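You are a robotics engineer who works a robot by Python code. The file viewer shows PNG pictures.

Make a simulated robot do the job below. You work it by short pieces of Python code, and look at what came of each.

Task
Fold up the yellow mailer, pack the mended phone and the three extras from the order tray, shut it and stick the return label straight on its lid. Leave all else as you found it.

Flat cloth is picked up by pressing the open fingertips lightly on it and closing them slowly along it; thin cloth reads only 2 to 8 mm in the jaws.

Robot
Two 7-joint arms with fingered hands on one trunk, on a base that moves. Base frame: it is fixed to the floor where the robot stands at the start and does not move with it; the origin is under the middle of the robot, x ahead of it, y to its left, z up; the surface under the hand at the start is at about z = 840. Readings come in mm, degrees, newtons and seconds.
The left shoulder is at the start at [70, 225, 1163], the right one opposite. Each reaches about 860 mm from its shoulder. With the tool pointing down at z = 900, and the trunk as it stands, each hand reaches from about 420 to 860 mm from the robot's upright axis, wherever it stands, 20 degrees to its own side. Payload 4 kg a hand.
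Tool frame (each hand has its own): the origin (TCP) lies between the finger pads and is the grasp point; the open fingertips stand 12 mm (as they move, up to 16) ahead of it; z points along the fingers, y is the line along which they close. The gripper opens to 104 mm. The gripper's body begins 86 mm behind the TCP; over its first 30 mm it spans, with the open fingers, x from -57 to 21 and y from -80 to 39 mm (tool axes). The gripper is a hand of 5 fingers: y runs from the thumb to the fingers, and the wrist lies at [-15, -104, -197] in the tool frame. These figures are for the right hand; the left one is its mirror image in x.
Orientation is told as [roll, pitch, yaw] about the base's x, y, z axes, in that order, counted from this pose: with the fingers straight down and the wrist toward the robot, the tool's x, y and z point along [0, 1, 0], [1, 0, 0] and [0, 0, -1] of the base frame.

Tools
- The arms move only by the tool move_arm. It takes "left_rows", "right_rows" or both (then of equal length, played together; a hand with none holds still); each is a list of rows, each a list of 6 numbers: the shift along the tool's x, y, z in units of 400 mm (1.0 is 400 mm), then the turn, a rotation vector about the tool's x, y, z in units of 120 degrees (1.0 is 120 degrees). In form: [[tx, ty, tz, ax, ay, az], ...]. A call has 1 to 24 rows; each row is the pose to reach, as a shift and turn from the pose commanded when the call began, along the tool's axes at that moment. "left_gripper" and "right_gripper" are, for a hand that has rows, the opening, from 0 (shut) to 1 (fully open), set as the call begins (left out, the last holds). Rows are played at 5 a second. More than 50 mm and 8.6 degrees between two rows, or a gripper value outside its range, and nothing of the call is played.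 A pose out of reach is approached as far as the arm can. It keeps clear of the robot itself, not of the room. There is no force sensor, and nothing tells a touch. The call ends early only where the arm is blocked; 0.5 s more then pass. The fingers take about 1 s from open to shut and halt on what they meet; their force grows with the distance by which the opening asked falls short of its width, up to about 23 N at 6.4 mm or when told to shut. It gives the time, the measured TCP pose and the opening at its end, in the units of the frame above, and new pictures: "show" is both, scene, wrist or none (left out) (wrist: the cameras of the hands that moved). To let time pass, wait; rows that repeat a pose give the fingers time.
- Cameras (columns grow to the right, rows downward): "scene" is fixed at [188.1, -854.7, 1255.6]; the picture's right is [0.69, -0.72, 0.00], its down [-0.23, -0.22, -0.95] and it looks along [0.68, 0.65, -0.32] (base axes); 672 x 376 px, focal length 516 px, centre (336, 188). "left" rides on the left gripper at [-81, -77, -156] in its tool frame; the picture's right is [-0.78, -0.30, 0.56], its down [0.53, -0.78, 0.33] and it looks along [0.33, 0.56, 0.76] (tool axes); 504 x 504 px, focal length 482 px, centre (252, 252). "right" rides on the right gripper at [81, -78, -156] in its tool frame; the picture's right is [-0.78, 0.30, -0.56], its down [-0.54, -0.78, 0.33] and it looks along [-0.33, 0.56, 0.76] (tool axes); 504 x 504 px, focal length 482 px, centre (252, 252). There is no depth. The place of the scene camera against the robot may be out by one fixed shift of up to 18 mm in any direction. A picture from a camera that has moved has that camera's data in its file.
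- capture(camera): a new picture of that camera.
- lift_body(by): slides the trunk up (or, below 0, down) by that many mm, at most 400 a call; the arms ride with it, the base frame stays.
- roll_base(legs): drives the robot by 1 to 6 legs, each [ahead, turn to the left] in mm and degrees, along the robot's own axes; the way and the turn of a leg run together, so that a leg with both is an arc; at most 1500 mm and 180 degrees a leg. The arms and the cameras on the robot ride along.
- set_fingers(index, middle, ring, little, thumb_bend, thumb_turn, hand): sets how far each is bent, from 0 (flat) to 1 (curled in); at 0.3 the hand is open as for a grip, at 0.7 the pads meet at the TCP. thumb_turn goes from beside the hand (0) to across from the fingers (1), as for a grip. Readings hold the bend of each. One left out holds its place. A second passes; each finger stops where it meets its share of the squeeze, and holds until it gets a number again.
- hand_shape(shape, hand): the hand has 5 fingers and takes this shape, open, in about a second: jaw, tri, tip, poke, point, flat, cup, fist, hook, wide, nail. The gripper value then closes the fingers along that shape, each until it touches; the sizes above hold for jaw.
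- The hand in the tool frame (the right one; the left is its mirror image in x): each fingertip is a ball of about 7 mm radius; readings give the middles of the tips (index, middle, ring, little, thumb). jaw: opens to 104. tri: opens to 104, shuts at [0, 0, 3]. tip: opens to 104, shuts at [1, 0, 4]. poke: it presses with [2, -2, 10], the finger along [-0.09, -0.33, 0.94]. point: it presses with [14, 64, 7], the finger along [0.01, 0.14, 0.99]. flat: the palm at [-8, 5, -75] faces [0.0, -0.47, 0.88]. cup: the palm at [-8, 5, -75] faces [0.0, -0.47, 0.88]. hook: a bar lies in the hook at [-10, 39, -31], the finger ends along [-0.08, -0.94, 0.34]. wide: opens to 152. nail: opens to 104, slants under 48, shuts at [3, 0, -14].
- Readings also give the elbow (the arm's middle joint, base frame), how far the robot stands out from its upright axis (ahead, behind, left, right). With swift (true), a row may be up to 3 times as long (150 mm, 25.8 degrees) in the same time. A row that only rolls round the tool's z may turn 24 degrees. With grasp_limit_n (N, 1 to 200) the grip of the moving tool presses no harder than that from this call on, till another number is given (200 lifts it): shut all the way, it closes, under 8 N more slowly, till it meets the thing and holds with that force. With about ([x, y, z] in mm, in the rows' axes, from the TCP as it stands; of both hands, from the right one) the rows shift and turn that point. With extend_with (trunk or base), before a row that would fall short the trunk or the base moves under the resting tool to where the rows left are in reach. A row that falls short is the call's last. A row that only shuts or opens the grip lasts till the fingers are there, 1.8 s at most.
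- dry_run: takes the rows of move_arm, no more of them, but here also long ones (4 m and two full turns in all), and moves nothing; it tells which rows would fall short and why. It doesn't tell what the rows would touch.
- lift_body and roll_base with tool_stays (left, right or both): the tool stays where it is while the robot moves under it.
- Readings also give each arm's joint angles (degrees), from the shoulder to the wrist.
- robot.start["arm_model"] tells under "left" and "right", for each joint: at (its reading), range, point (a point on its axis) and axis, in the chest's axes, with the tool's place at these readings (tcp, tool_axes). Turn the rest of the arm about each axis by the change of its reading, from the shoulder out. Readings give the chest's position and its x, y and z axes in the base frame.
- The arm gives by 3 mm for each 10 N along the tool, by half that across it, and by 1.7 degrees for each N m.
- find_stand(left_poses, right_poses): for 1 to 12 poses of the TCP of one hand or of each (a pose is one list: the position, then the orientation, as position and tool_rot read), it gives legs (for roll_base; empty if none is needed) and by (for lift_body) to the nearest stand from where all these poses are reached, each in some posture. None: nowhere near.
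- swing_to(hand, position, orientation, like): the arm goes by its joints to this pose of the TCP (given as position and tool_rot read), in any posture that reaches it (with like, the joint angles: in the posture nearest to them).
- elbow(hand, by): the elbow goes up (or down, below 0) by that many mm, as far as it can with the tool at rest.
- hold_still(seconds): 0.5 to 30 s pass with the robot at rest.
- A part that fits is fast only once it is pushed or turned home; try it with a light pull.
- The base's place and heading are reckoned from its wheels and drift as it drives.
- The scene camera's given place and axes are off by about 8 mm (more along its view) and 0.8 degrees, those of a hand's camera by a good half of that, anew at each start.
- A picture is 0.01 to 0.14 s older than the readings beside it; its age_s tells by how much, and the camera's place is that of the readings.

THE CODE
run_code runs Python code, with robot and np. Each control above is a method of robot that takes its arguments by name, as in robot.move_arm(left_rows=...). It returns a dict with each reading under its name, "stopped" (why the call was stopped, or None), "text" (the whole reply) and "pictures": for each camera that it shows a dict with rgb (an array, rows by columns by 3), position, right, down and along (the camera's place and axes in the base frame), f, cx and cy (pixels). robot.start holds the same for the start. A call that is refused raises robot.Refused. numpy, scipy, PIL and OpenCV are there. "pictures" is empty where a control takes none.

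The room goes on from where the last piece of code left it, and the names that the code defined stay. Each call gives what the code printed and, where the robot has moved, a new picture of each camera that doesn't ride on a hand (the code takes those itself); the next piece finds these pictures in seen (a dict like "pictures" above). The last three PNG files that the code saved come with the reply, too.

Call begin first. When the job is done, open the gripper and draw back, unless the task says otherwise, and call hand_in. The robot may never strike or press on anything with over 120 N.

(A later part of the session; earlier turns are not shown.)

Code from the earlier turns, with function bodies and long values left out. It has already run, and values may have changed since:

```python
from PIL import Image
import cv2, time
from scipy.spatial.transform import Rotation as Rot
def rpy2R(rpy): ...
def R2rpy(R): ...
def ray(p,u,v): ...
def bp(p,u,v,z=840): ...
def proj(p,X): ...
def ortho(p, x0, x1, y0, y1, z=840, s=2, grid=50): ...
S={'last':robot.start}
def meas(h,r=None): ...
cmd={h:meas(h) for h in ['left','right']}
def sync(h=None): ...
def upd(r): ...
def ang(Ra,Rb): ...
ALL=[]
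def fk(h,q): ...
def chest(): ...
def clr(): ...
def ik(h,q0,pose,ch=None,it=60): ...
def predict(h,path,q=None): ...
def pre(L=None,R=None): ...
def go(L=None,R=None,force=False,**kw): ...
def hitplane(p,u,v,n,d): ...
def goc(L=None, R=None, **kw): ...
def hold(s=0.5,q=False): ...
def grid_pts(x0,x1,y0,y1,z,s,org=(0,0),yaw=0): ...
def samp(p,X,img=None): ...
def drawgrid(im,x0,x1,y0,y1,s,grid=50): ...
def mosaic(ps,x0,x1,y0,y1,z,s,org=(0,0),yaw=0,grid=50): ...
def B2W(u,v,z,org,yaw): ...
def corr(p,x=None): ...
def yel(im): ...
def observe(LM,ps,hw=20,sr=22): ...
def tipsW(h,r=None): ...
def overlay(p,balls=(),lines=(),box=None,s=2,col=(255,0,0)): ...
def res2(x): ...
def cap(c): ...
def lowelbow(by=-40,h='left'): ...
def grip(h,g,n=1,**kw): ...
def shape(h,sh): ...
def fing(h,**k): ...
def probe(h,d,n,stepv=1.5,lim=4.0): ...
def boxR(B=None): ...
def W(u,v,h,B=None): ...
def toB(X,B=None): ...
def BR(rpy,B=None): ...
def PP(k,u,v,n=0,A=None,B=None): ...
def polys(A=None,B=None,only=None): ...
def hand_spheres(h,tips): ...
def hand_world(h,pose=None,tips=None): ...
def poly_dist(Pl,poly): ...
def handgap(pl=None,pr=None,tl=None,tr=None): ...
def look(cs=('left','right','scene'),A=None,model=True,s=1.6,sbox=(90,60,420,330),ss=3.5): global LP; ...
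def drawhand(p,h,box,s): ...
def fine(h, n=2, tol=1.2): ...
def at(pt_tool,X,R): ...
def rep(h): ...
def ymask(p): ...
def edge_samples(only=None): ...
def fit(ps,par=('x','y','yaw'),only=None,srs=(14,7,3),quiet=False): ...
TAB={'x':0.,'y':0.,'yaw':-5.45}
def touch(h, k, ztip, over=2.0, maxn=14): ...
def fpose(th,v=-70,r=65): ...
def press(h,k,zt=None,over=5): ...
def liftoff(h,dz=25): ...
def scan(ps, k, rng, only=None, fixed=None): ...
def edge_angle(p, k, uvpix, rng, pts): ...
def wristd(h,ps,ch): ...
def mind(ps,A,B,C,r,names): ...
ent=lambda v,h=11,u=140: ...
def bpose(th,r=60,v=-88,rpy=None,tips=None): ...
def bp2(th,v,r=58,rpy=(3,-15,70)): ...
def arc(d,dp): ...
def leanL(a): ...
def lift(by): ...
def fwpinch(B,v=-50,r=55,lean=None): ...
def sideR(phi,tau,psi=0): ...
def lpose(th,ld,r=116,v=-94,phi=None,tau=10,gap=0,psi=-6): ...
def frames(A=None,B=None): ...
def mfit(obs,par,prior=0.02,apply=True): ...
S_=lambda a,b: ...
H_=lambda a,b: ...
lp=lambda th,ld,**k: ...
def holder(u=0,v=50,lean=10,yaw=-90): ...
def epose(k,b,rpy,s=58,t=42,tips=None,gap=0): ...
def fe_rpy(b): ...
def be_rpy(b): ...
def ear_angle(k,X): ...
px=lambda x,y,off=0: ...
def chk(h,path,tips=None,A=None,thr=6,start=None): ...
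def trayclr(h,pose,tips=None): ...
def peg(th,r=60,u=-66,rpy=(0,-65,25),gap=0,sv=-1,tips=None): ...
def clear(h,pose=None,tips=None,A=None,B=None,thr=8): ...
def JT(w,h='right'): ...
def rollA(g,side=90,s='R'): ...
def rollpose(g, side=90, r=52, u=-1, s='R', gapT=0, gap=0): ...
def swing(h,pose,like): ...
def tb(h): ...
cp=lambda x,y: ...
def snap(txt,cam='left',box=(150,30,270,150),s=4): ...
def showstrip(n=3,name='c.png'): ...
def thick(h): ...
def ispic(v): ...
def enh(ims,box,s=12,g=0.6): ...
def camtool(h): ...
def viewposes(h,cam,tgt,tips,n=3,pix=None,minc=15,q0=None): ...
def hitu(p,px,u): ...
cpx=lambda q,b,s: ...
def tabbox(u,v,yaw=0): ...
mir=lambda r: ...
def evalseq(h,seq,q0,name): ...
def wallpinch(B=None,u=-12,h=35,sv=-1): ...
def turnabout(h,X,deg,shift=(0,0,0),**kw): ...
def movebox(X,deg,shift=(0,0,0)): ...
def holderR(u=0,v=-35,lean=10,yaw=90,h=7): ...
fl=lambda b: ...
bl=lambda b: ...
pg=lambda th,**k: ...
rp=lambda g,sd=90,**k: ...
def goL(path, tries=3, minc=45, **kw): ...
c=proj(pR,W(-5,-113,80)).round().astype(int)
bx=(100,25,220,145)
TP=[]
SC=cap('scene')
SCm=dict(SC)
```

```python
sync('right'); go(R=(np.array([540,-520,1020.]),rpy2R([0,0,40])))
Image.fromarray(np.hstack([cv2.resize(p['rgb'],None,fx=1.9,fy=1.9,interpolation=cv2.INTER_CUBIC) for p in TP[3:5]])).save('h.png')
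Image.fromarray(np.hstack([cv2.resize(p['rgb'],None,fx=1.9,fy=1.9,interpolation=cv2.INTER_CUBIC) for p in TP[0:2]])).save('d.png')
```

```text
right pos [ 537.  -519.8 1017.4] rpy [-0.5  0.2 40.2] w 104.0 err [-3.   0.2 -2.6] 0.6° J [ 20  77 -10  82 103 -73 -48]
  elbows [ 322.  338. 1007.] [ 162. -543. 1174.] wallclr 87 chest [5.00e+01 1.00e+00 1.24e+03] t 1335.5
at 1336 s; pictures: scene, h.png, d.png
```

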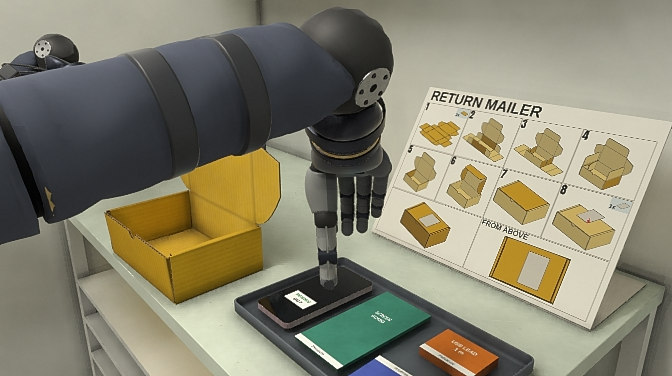

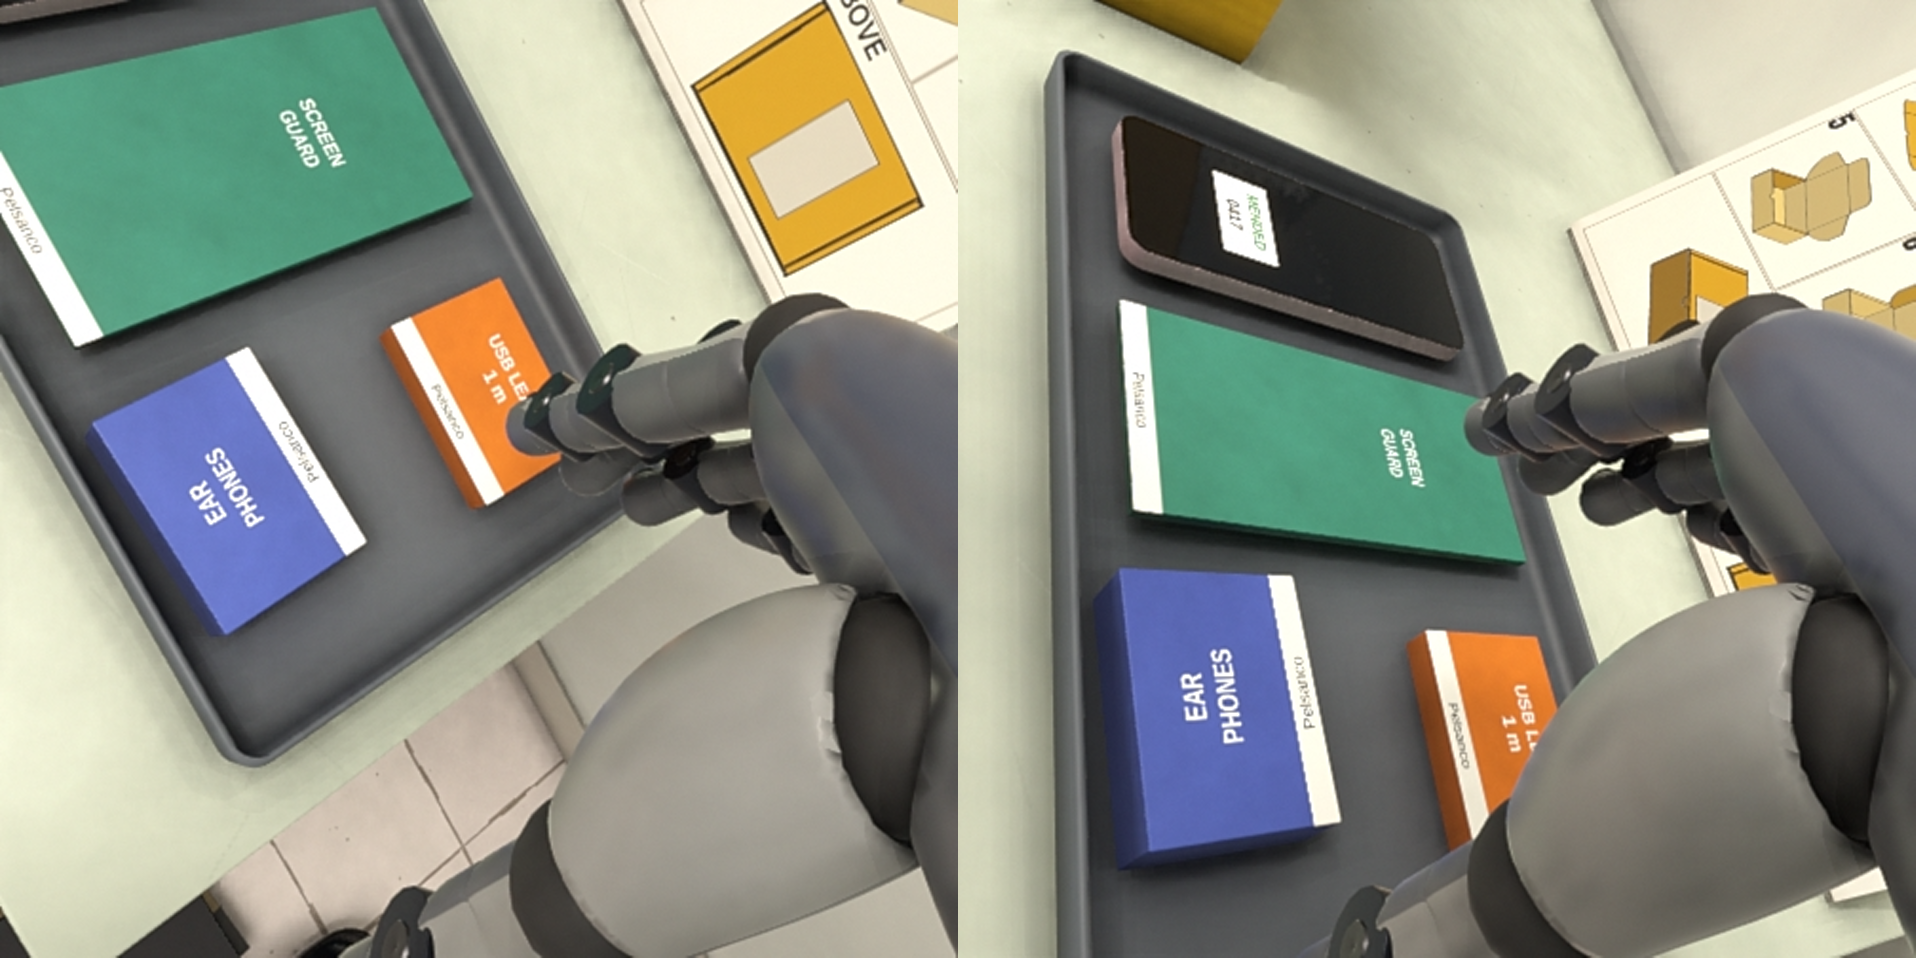

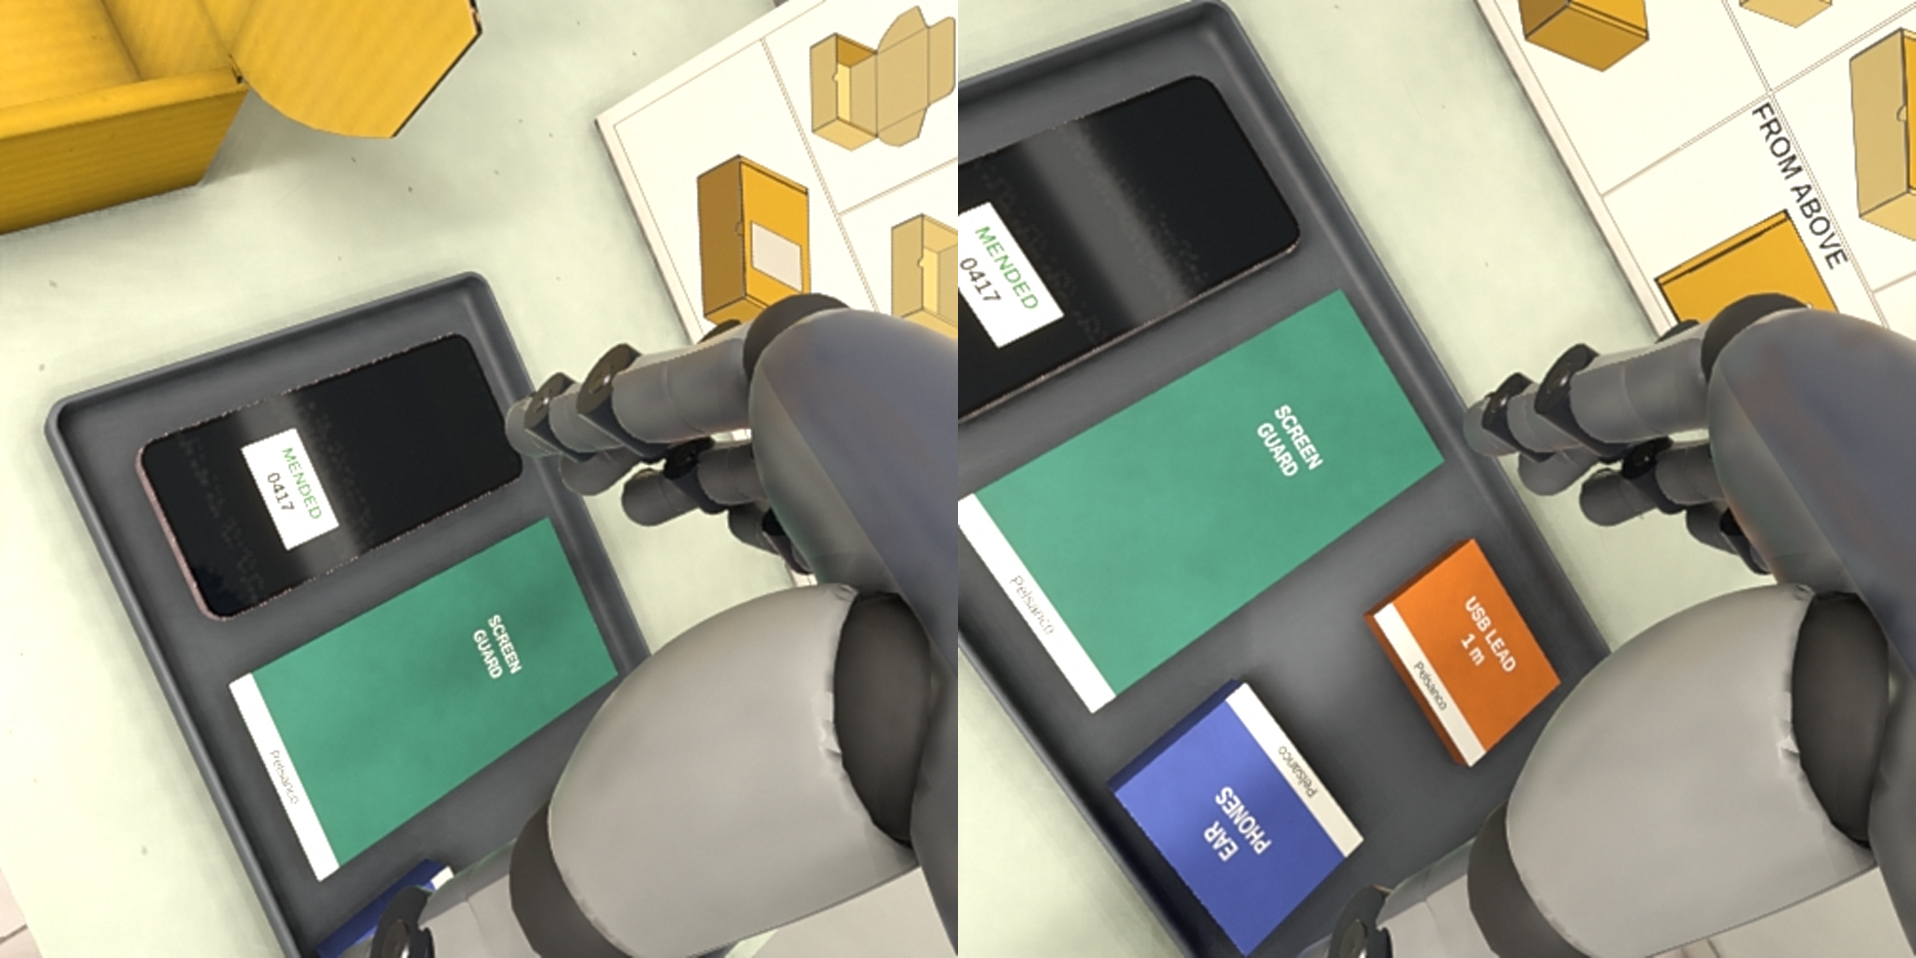

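```python
def tri(obs):
    A=np.zeros((3,3)); b=np.zeros(3)
    for p,px in obs:
        d=ray(p,*px); d=d/np.linalg.norm(d); M=np.eye(3)-np.outer(d,d); wgt=0.4 if p['rgb'].shape[0]==376 else 1; A+=wgt*M; b+=wgt*M@p['position']
    X=np.linalg.solve(A,b); return X,max(np.linalg.norm(proj(p,X)-px) for p,px in obs)
q0=lambda x,y:(TP[0],cpx((x,y),(0,0),1.9)); q1=lambda x,y:(TP[1],cpx((x-958,y),(0,0),1.9)); q3=lambda x,y:(TP[3],cpx((x,y),(0,0),1.9)); q4=lambda x,y:(TP[4],cpx((x-958,y),(0,0),1.9)); qs=lambda x,y:(SCm,cpx((x,y),(220,245),5))
OB={'guard':[[q0(229,684),q4(1120,300),qs(373,455)],[q0(320,881),q1(1094,712),q3(75,345),q4(1134,511),qs(590,622)],[q0(618,675),q1(1442,461),q3(471,194),q4(1523,560),qs(1055,356)],[q0(549,518),q1(1340,290),q3(377,8),qs(838,233)]],
'ear':[[q1(1116,790),q3(94,424),q4(1121,569)],[q1(1245,954),q3(227,634),q4(1149,850)],[q1(1363,840),q3(366,543),q4(1340,822)],[q1(1243,683),q3(247,348),q4(1293,576),qs(797,552)]],
'usb':[[q1(1375,613),q3(391,325),q4(1425,630),qs(997,508)],[q1(1472,765),q3(487,505)],[q1(1560,683),qs(1393,565)],[q1(1474,540),q3(499,278),q4(1536,637),qs(1141,420)]],
'sticker':[[q0(242,446),q4(1211,170),qs(323,254)],[q0(288,550),q4(1223,256),qs(417,322),q1(1003,347)],[q0(339,525),q4(1279,267),qs(484,288),q1(1063,314)],[q0(295,428),q4(1262,186),qs(391,224),q1(988,202)]]}
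IT={}
def rect(C):
    C=np.array(C); c=C.mean(0); eu=(C[2]+C[3]-C[0]-C[1])/2; ev=(C[0]+C[3]-C[1]-C[2])/2
    yaw=np.degrees(np.arctan2(eu[1]*np.linalg.norm(eu)-ev[0]*np.linalg.norm(ev),eu[0]*np.linalg.norm(eu)+ev[1]*np.linalg.norm(ev)))
    return dict(x=c[0],y=c[1],z=c[2],yaw=yaw,lu=np.linalg.norm(eu[:2]),lv=np.linalg.norm(ev[:2]))
for k,v in OB.items():
    R_=[tri(o) for o in v]; print(k,[(r[0].round(1).tolist(),round(r[1],1)) for r in R_]); IT[k]=rect([r[0] for r in R_]); print('   ',{a:round(float(b),1) for a,b in IT[k].items()})
def vdrop(X,o):
    zs=np.arange(830,X[2],0.2); return zs[np.argmin([np.linalg.norm(proj(o[0],np.array([X[0],X[1],z]))-o[1]) for z in zs])]
print('floor',vdrop(tri(OB['ear'][1])[0],q4(1120,868)),vdrop(tri(OB['ear'][0])[0],q4(1095,600)),vdrop(tri(OB['usb'][0])[0],q4(1409,645)),vdrop(tri(OB['usb'][0])[0],qs(997,547)),vdrop(tri(OB['guard'][2])[0],qs(1055,375)))
zg=IT['guard']['z']
Image.fromarray(mosaic([TP[2],TP[0],TP[1],TP[3]],520,800,-660,-230,zg,3,org=(0,0),yaw=TAB['yaw'],grid=20) if False else ortho(TP[2],540,800,-480,-280,z=IT['sticker']['z'],s=4,grid=20)).save('c.png')
```

```text
guard [([558.2, -426.3, 856.7], np.float64(1.7)), ([550.3, -510.0, 856.4], np.float64(1.9)), ([715.7, -525.0, 857.4], np.float64(1.3)), ([723.6, -443.2, 858.7], np.float64(1.2))]
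    {'x': 636.9, 'y': -476.1, 'z': 857.3, 'yaw': -5.5, 'lu': 166.2, 'lv': 83.1}
ear [([539.4, -534.3, 863.6], np.float64(0.6)), ([535.5, -609.9, 863.2], np.float64(0.9)), ([590.7, -612.9, 864.4], np.float64(0.7)), ([593.5, -536.5, 866.1], np.float64(2.3))]
    {'x': 564.7, 'y': -573.4, 'z': 864.3, 'yaw': -2.6, 'lu': 54.7, 'lv': 76.1}
usb [([650.8, -553.4, 856.8], np.float64(1.8)), ([643.9, -629.6, 856.6], np.float64(0.1)), ([696.9, -633.4, 859.0], np.float64(0.8)), ([704.6, -559.4, 858.6], np.float64(1.2))]
    {'x': 674.1, 'y': -593.9, 'z': 857.8, 'yaw': -5.5, 'lu': 53.6, 'lv': 75.5}
sticker [([607.5, -348.1, 861.0], np.float64(1.2)), ([604.0, -393.4, 858.9], np.float64(2.2)), ([627.1, -395.0, 861.6], np.float64(1.1)), ([629.9, -351.4, 863.4], np.float64(1.4))]
    {'x': 617.1, 'y': -372.0, 'z': 861.2, 'yaw': -4.5, 'lu': 22.9, 'lv': 44.6}
floor 845.0000000000034 843.6000000000031 845.0000000000034 846.4000000000037 851.800000000005
at 1336 s; pictures: c.png
```

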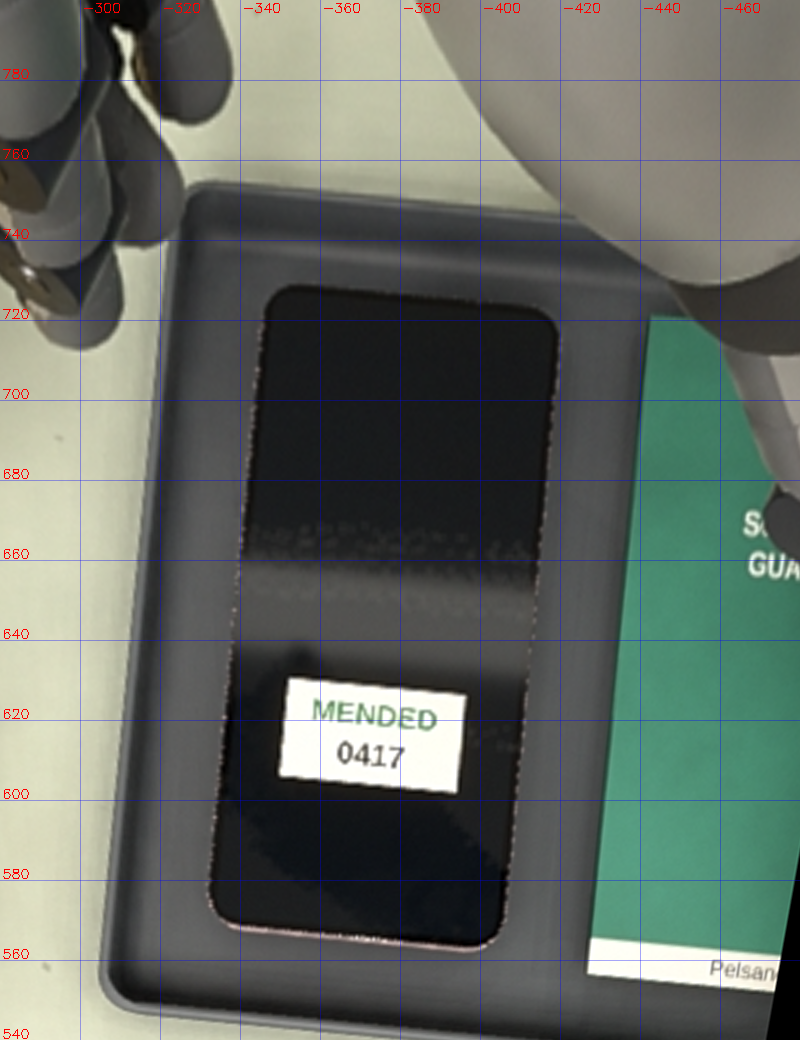

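```python
IT['phone']=dict(x=645.8,y=-375.7,z=861.0,yaw=-5.5,lu=161,lv=73.5)
print({k:v for k,v in S['last'].items() if k not in ('pictures','text') and not k.startswith(('left','right'))})
ch0=chest()
def reach(ps,dx=0,dz=0,seeds=([42,40,-40,80,80,-75,-60],[30,50,-20,90,60,-60,40],[30,50,-30,80,40,-70,120]),h='right'):
    best=None
    for s in seeds:
        ch=(ch0[0]+[dx,0,dz],ch0[1]); q,e,el,wr=ik(h,np.array(s,float),ps,ch); e=max(e,ang(ch[1]@fk(h,q)[1],ps[1]))
        if best is None or e<best[0]-0.3: best=(e,q)
    return round(float(best[0]),1),best[1].round().astype(int).tolist()
for k,yaws in (('phone',(90,-90)),('guard',(90,-90)),('ear',(0,90)),('usb',(0,-90))):
    o=IT[k]
    for yw in yaws:
        ps=(np.array([o['x'],o['y'],o['z']]),rpy2R([0,0,o['yaw']+yw]))
        print(k,yw,[reach(ps,dx,dz) for dx,dz in ((0,0),(70,0),(70,-100))])
print('place',[reach((W(3,0,10),BR([0,0,0])),dx,dz) for dx,dz in ((0,0),(70,0),(70,-100))])
print('above',[reach((W(3,0,130),BR([0,0,0])),dx,dz) for dx,dz in ((0,0),(70,0),(70,-100))])
```

```text
{'stopped': None, 'clock': 1335.5, 'trunk travel left (down, up)': [-736.0, 204.0], 'robot x, y, heading': [47.6, 0.4, -0.3], 'stands out': [571.0, 270.0, 412.0, 651.0], 'chest position': [49.5, 0.7, 1239.8], 'chest axes': [[1.0, -0.004, 0.0002], [0.004, 1.0, -0.0002], [-0.0002, 0.0002, 1.0]]}
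phone 90 [(0.0, [55, 37, -39, 38, 89, -88, -97]), (0.0, [39, 50, -34, 66, 95, -85, -86]), (0.0, [46, 54, -32, 74, 97, -93, -76])]
phone -90 [(0.0, [40, 16, -18, 67, -14, -109, 94]), (0.0, [26, 14, -8, 88, -23, -115, 86]), (0.0, [35, -3, 11, 95, -52, -115, 59])]
guard 90 [(20.3, [69, 34, -40, 5, 82, -94, -120]), (0.0, [45, 51, -34, 45, 95, -92, -103]), (0.0, [50, 57, -32, 56, 97, -100, -92])]
guard -90 [(0.0, [40, 26, -16, 64, -7, -101, 90]), (0.0, [26, 31, -11, 84, -5, -109, 90]), (0.0, [49, 55, -47, 92, 34, -115, 111])]
ear 0 [(0.0, [11, 69, -19, 77, 75, -43, -5]), (0.1, [-20, 93, -16, 89, 93, -17, 1]), (0.0, [2, 107, -35, 96, 111, -19, -6])]
ear 90 [(31.2, [64, 47, -37, 13, 82, -103, -127]), (0.0, [44, 58, -33, 35, 96, -100, -120]), (0.0, [47, 65, -29, 48, 99, -107, -108])]
usb 0 [(0.0, [46, 49, -27, 41, 66, -50, -22]), (0.0, [25, 61, -22, 64, 71, -47, -11]), (0.0, [30, 69, -21, 72, 72, -57, -5])]
usb -90 [(0.1, [62, 28, -21, 19, -6, -74, 83]), (0.0, [38, 38, -13, 58, 1, -91, 83]), (0.0, [45, 45, -18, 67, 8, -104, 81])]
place [(0.0, [25, 21, -40, 105, 7, -83, 44]), (0.0, [16, 24, -40, 119, 3, -88, 47]), (0.0, [31, 27, -43, 127, 15, -104, 52])]
above [(0.0, [40, 25, -42, 114, 20, -100, 49]), (0.0, [34, 27, -43, 128, 18, -107, 53]), (0.0, [59, 32, -49, 130, 41, -115, 66])]
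at 1336 s; pictures: none, as the robot has not moved
```

```python
def itlines(o,th=0):
    R=Rot.from_rotvec([0,0,np.radians(o['yaw'])]).as_matrix(); c=np.array([o['x'],o['y'],o['z']])
    P=[c+R@np.array([a*o['lu']/2,b*o['lv']/2,0]) for a,b in ((-1,1),(-1,-1),(1,-1),(1,1),(-1,1))]
    return [np.array([P[i]+(P[i+1]-P[i])*t for t in np.linspace(0,1,5)]) for i in range(4)]
def itlook(k,h='right',s=2):
    p=cap(h); T=tipsW(h); o=IT[k]
    im=overlay(p,lines=itlines(o),balls=[T[i] for i in (0,1,4)],s=s)
    for i in (0,1,4):
        c=(proj(p,np.array([T[i][0],T[i][1],o['z']]))+.5)*s-.5; cv2.drawMarker(im,(int(c[0]),int(c[1])),(255,255,0),0,14,1)
    Image.fromarray(im).save('h.png'); return p
def pickpose(k,yw,dz=0,du=0):
    o=IT[k]; R=rpy2R([0,0,o['yaw']+yw]); return (np.array([o['x'],o['y'],o['z']+dz])-R@np.array([du,0,0]),R)
shape('right','tri'); grip('right',82/104,n=3); TT=np.array(S['last']['right_fingertips']); print(TT)
ps=pickpose('phone',90,dz=30,du=-2)
path=[(ps[0]+[-20,-30,70],ps[1]),ps]; print(chk('right',path,TT,thr=25)); pre(R=path)
go(R=path,step=25); fine('right'); p=itlook('phone')
```

```text
[[  7.8  49.2   6.2]
 [ -8.7  45.8   3.7]
 [-25.5  -6.2 -56.1]
 [-36.2  -7.8 -62.2]
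 [ -0.5 -43.9   3.5]]
{'hand': (320, 'r2', 'm1')}
pred right J [ 55.  38. -34.  44.  86. -92. -92.] maxerr 0.0 elbow [ 344. -422. 1099.] 
right pos [ 643.7 -375.   890.6] rpy [ 0.4  0.1 84.6] w 87.5 err [-0.1  0.5 -0.4] 0.4° J [ 54  38 -33  45  85 -92 -92]
  elbows [ 322.  338. 1007.] [ 345. -421. 1098.] wallclr 87 chest [  49.    0. 1242.] t 1340.8
at 1342 s; pictures: scene, h.png
```

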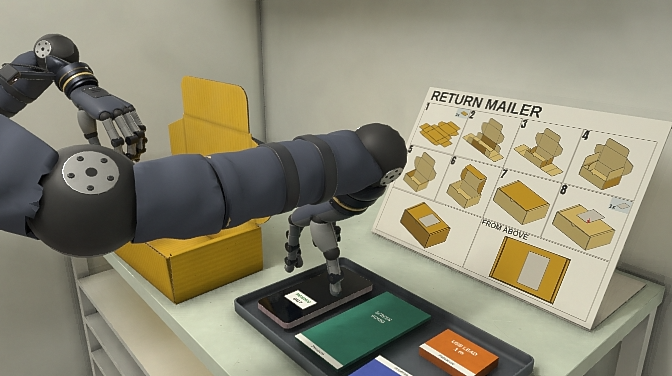

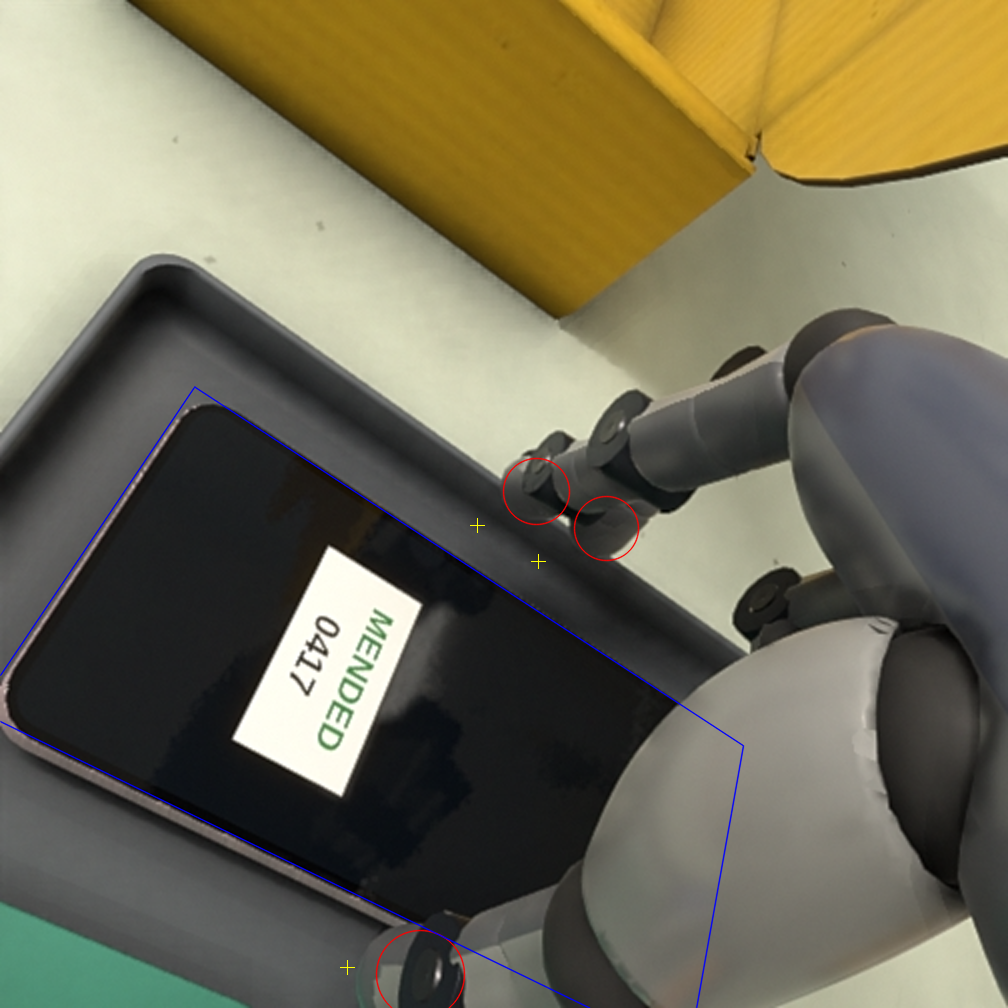

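```python
print(S['last']['right_fingertips'])
ps=pickpose('phone',90,dz=-1,du=-2)
go(R=ps,step=6); fine('right'); print(tipsW('right')[[0,1,4]].round(1))
grip('right',0,n=6,grasp_limit_n=20); hold(0.5,True); print(S['last']['right_gripper_width'],S['last']['right_fingertips'],tipsW('right')[[0,1,4]].round(1))
G0=meas('right')
go(R=(cmd['right'][0]+[0,0,25],None),step=5); print(S['last']['right_gripper_width'])
p=itlook('phone')
```

```text
[[8.9, 46.9, 6.4], [-9.2, 48.2, 4.4], [-25.1, -7.0, -54.2], [-36.2, -7.8, -62.2], [0.4, -49.0, 3.2]]
right pos [ 642.4 -374.8  859. ] rpy [-0.2  0.  84.5] w 87.5 err [-1.4  0.7 -1. ] 0.2° J [ 53  36 -33  39  84 -90 -96]
  elbows [ 322.  338. 1007.] [ 348. -413. 1090.] wallclr 87 chest [  49.    0. 1242.] t 1343.9
[[ 640.2 -327.8  854.5]
 [ 658.3 -328.2  856.5]
 [ 639.4 -424.   857.7]]
75.9 [[8.6, 46.0, 5.9], [-8.3, 43.8, 4.4], [-24.6, -5.0, -64.7], [-36.8, -6.1, -70.1], [-0.1, -39.4, 4.0]] [[ 640.6 -329.   854.7]
 [ 657.2 -332.8  856.2]
 [ 641.  -414.8  856.6]]
right pos [ 645.7 -375.7  884.2] rpy [-0.1  0.  84.6] w 76.3 err [ 1.9 -0.2 -0.8] 0.1° J [ 54  37 -32  43  84 -92 -93]
  elbows [ 322.  338. 1007.] [ 346. -419. 1101.] wallclr 87 chest [  49.    0. 1242.] t 1349.0
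76.3
at 1349 s; pictures: scene, h.png
```

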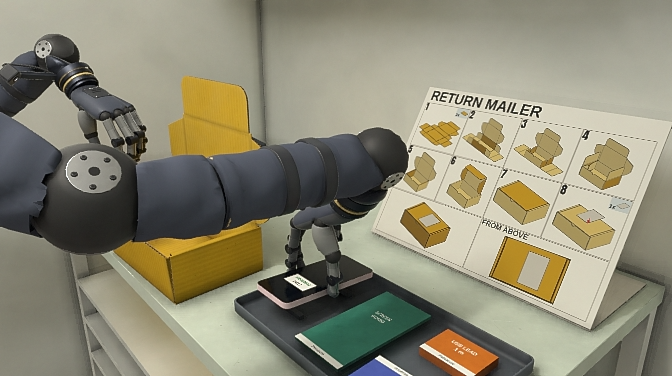

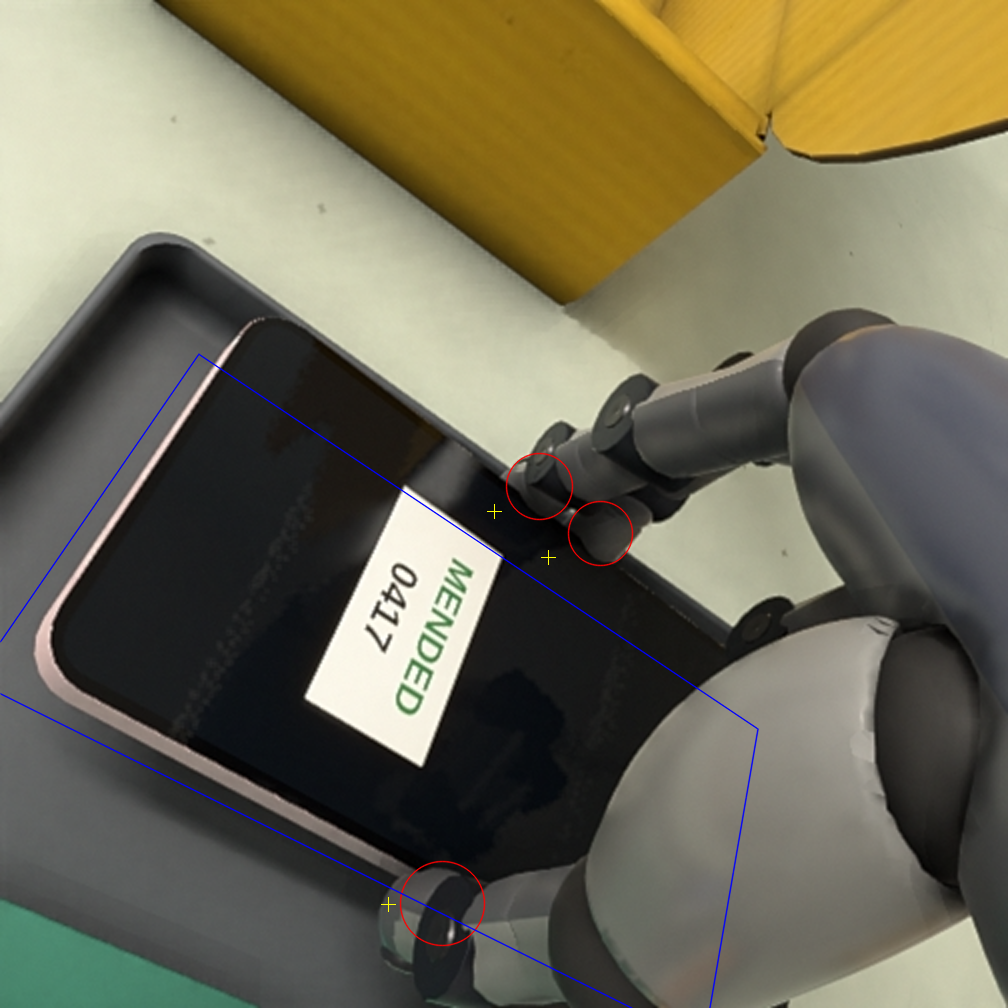

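```python
z=861+meas('right')[0][2]-G0[0][2]
now=rect([bp(p,*cpx(q,(0,0),2),z) for q in [(403,487),(305,698),(423,767),(503,555)]])
p0_=ALL[[i for i,x in enumerate(ALL) if x is p][0]-1]
was=rect([bp(p0_,*cpx(q,(0,0),2),861) for q in [(328,546),(233,739),(341,797),(421,605)]])
print(now,was)
ph=dict(IT['phone']); dyaw=now['yaw']-was['yaw']; Rz=Rot.from_rotvec([0,0,np.radians(dyaw)]).as_matrix()
c=np.array([now['x'],now['y'],z])+Rz@(np.array([ph['x']-was['x'],ph['y']-was['y'],0])); ph.update(x=c[0],y=c[1],z=z,yaw=ph['yaw']+dyaw); IT['held']=ph; print(ph)
p=itlook('held')
def inhand(o,h='right'):
    P,R=meas(h); return R.T@(np.array([o['x'],o['y'],o['z']])-P), R.T@Rot.from_rotvec([0,0,np.radians(o['yaw'])]).as_matrix()
HC,HR=inhand(ph); print(HC.round(1),HR.round(3))
look(('left','scene')); fit(list(LP.values()),par=('x','y','yaw','lid')); Image.fromarray(overlay(LP['left'],lines=polys(),s=1.6)).save('c.png'); p=itlook('held')
```

```text
Traceback (most recent call last):
  File "code165", line 4, in <module>
    p0_=ALL[[i for i,x in enumerate(ALL) if x is p][0]-1]
            ~~~~~~~~~~~~~~~~~~~~~~~~~~~~~~~~~~~~~~~^^^
IndexError: list index out of range
at 1349 s; pictures: none, as the robot has not moved
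```

```python
p0_=corr(ALL[-2])
was=rect([bp(p0_,*cpx(q,(0,0),2),861) for q in [(328,546),(233,739),(341,797),(421,605)]])
print(now,was)
ph=dict(IT['phone']); dyaw=now['yaw']-was['yaw']; Rz=Rot.from_rotvec([0,0,np.radians(dyaw)]).as_matrix()
c=np.array([now['x'],now['y'],z])+Rz@(np.array([ph['x']-was['x'],ph['y']-was['y'],0])); ph.update(x=c[0],y=c[1],z=z,yaw=ph['yaw']+dyaw); IT['held']=ph; print(ph)
def inhand(o,h='right'):
    P,R=meas(h); return R.T@(np.array([o['x'],o['y'],o['z']])-P), R.T@Rot.from_rotvec([0,0,np.radians(o['yaw'])]).as_matrix()
HC,HR=inhand(ph); print(HC.round(1),HR.round(3))
look(('left','scene')); fit(list(LP.values()),par=('x','y','yaw','lid')); Image.fromarray(overlay(LP['left'],lines=polys(),s=1.6)).save('c.png'); p=itlook('held')
```

```text
{'x': np.float64(619.9943347335436), 'y': np.float64(-373.2517743917424), 'z': np.float64(884.6), 'yaw': np.float64(-5.65321458644459), 'lu': np.float64(23.884282951980648), 'lv': np.float64(44.15287544456167)} {'x': np.float64(617.1810930735778), 'y': np.float64(-373.05521911069116), 'z': np.float64(861.0), 'yaw': np.float64(-5.4759110864924025), 'lu': np.float64(24.071985495845365), 'lv': np.float64(44.05513174051728)}
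{'x': np.float64(648.6049202907584), 'y': np.float64(-375.98510453809484), 'z': np.float64(884.6), 'yaw': np.float64(-5.677303499952187), 'lu': 161, 'lv': 73.5}
[-2.9 -0.  -0.4] [[-1.    -0.005 -0.002]
 [-0.005  1.    -0.   ]
 [ 0.002  0.    -1.   ]]
fit {'x': 585.1, 'y': -112.2, 'yaw': -2.8, 'lid': -0.7} n [181, 242] med 0.46
at 1349 s; pictures: s.png, c.png, h.png
```

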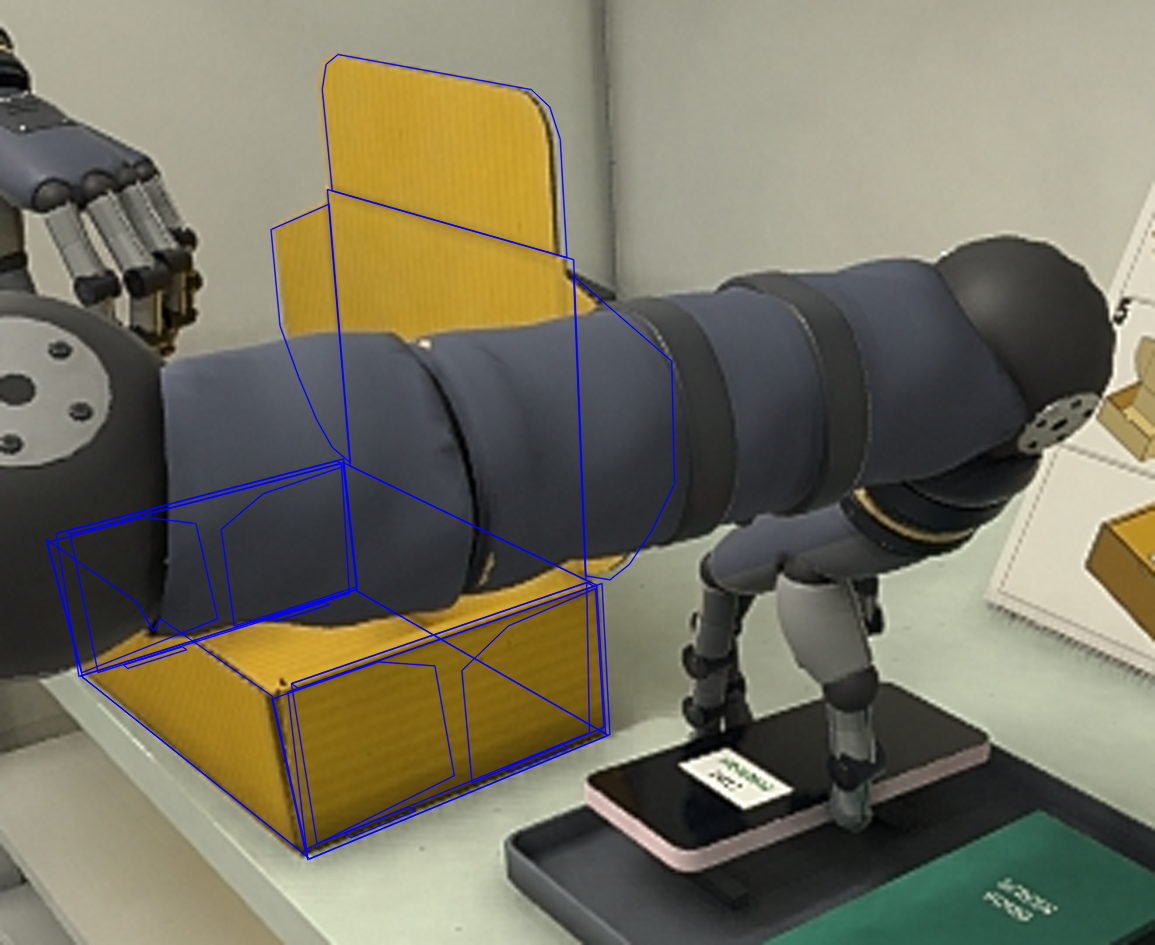

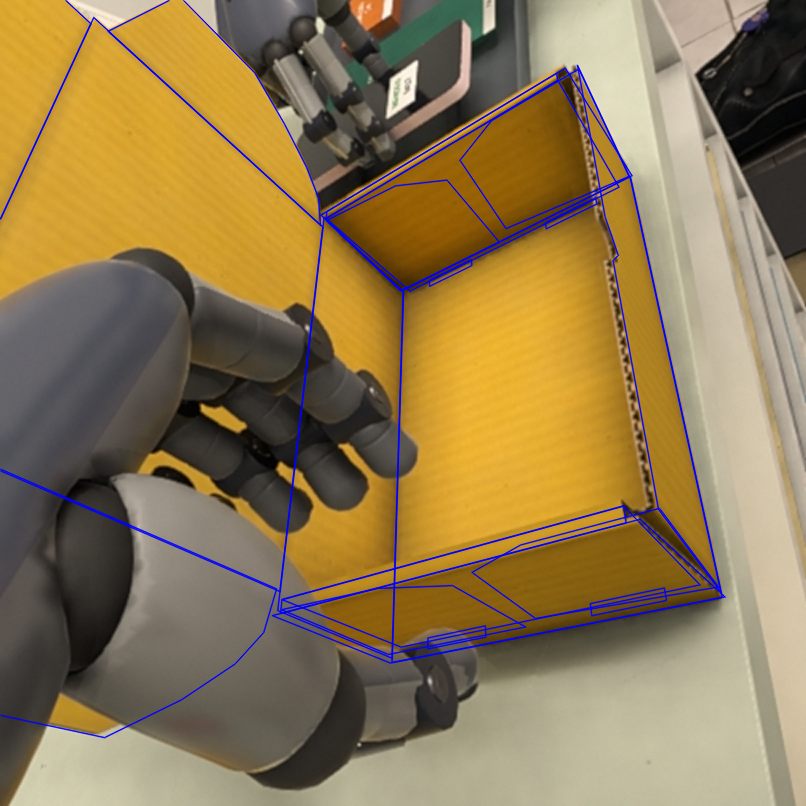

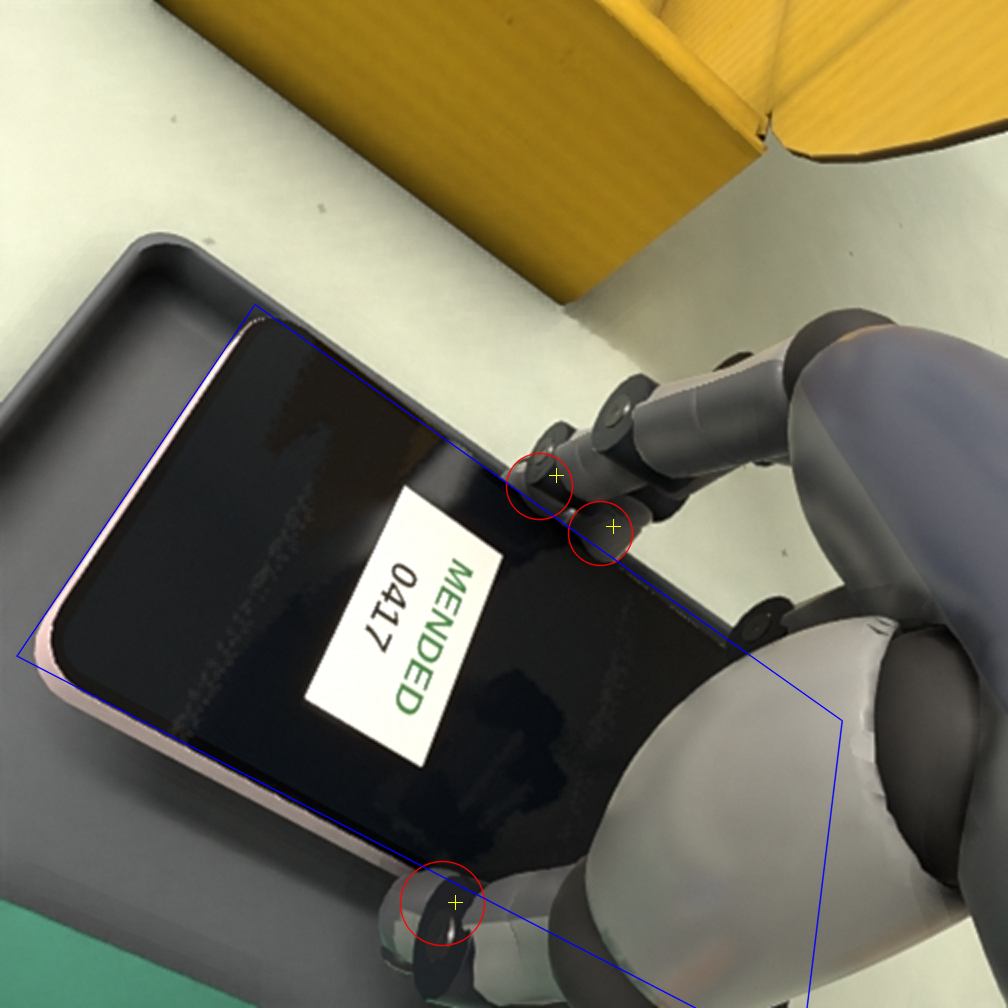

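```python
sync('left'); goL((cmd['left'][0]+[-10,45,10],None))
def placepose(u,v,htop,yaw=90):
    # pose that puts the held item's top centre at (u,v,htop) with its long axis at yaw to the box
    R=boxR()@Rot.from_rotvec([0,0,np.radians(yaw)]).as_matrix()@HR.T
    rp_=R2rpy(R); R=rpy2R([0,0,rp_[2]]); return (W(u,v,htop)-R@HC,R)
TT=np.array(S['last']['right_fingertips'])
fin=placepose(4,0,10,-90); print(fin[0].round(1),R2rpy(fin[1]),clear('right',fin,TT,thr=15))
ab=(fin[0]+[-8,0,100],fin[1])
path=[(np.array([635,-392,950.]),None),(np.array([555,-390,955.]),fin[1]),(np.array([560,-200,955.]),None),ab]
print(chk('right',path,TT,thr=25)); pre(R=path+[fin])
go(R=path,step=18,astep=5); fine('right'); print(S['last']['right_gripper_width'])
look(); fit(list(LP.values()),par=('x','y','yaw')); look(sbox=(60,60,370,376),ss=3)
```

```text
left pos [ 537.6   78.3 1006.4] rpy [  0.1 -10.3 -77.1] w 38.7 err [-0.6 -0.6  2.3] 0.1° J [ 36  27 -25 109  74 -86 -30]
  elbows [ 310.  366. 1013.] [ 347. -415. 1097.] wallclr 60 chest [  49.    0. 1242.] t 1349.8
[ 589.2 -109.5  853.1] [ 0.          0.         -2.56433973] {'base': ('i3', -3.9), 'back': ('m1', 4.4), 'lid': ('m1', 14.9), 'table': ('i3', -0.9)}
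{'hand': (60, 'i1', 'cam'), 'sideR': ('i3', 20.5), 'spR': ('i3', 20.5), 'inR': ('i3', 20.6), 'feR': ('t3', 24.2), 'lid': ('m1', 12.4)}
pred right J [ 31.  25. -49. 104.  11. -82.  52.] maxerr 0.0 elbow [ 286. -350.  986.] 
right pos [ 583.5 -110.2  953.2] rpy [-0.1  0.3 -2.6] w 72.8 err [ 2.3 -0.7  0.1] 0.3° J [ 40  25 -46 113  19 -97  52]
  elbows [ 311.  367. 1013.] [ 323. -352. 1017.] wallclr 59 chest [  50.   -0. 1243.] t 1358.5
73.2
fit {'x': 585.1, 'y': -112.4, 'yaw': -2.8} n [187, 18, 303] med 0.49
at 1359 s; pictures: scene, s.png, h.png
```

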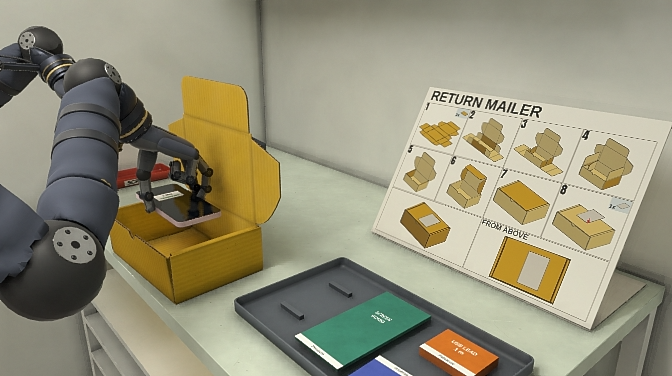

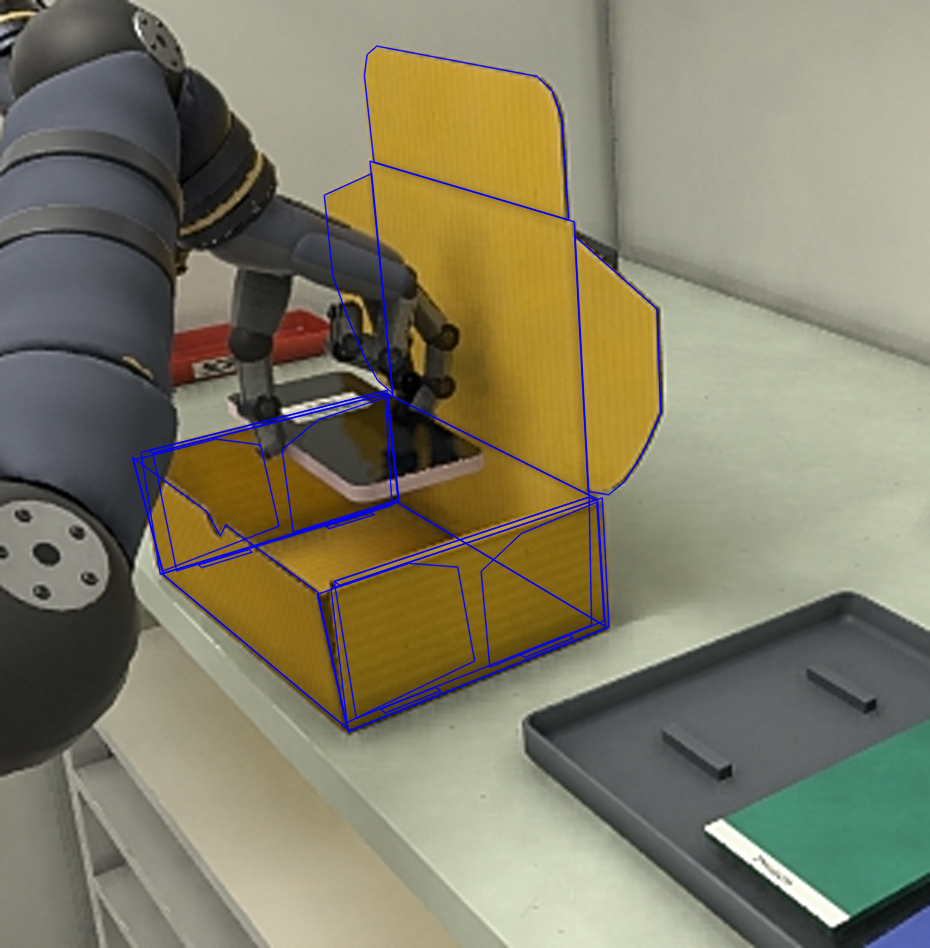

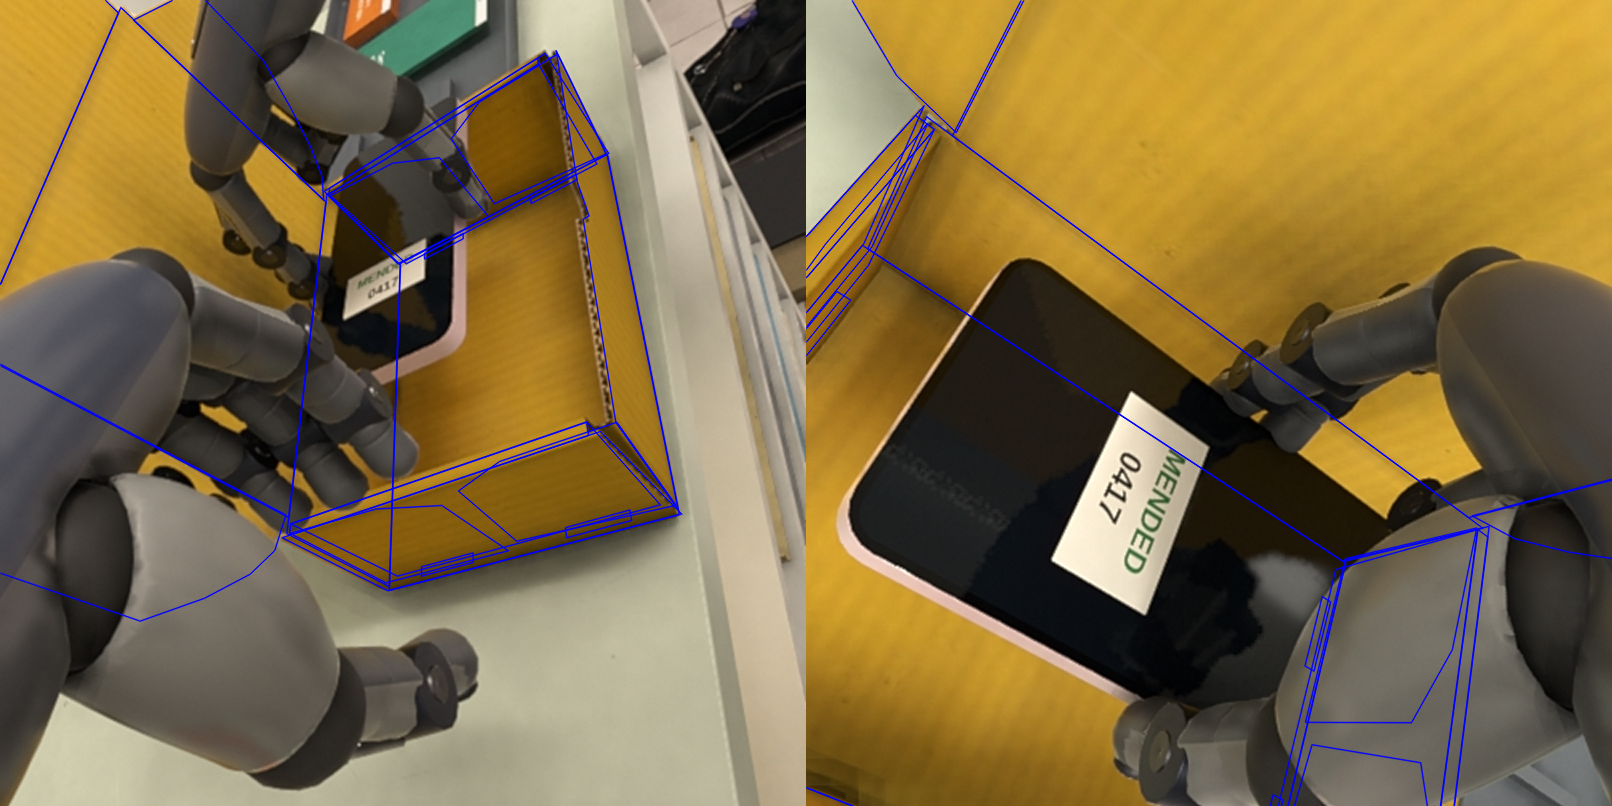

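```python
def setdown(fin,w_open,h='right'):
    go(R=(fin[0]+[0,0,40],fin[1]),step=15,quiet=True); fine(h)
    go(R=(fin[0]+[0,0,7],fin[1]),step=7,quiet=True); l0=(meas(h)[0]-cmd[h][0])[2]
    for i in range(8):
        go(R=(cmd[h][0]-[0,0,1.5],None),quiet=True); lag=(meas(h)[0]-cmd[h][0])[2]; print(toB(meas(h)[0]).round(1),round(lag,1))
        if lag-l0>2.2: break
    go(R=(cmd[h][0]+[0,0,1.5],None),quiet=True)
    grip(h,w_open/104,n=4); print(S['last']['right_gripper_width'],tb(h))
fin=placepose(0,0,10,-90); print(clear('right',fin,TT,thr=20))
setdown(fin,84)
go(R=(cmd['right'][0]+[-2,0,25],None),step=8,quiet=True); go(R=(cmd['right'][0]+[-8,0,80],None),step=20)
look(model=False,sbox=(60,60,370,376),ss=3)
```

```text
{'base': ('i3', -3.9), 'front': ('t1', 13.4), 'back': ('m1', 8.4), 'lid': ('m1', 18.3), 'table': ('i3', -0.9)}
[-1.2  1.7 13.1] -2.0
[-2.5  4.1 12.8] -0.8
[-2.7  2.6 11.3] -0.8
[-2.4  2.6 11. ] 0.4
[-2.4  2.7 10.8] 1.7
83.7 [[45.2, 11.2, 5.7], [47.2, -6.9, 7.7], [-6.3, -22.7, 77.4], [-47.0, 2.3, 8.4]]
right pos [ 572.8 -109.2  957.9] rpy [-0.3  0.  -2.5] w 84.6 err [-2.4  0.3 -1.2] 0.3° J [  39   25  -46  116   18 -100   52]
  elbows [ 307.  368. 1015.] [ 321. -355. 1016.] wallclr 58 chest [  49.   -0. 1242.] t 1370.3
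at 1370 s; pictures: scene, s.png, h.png
```

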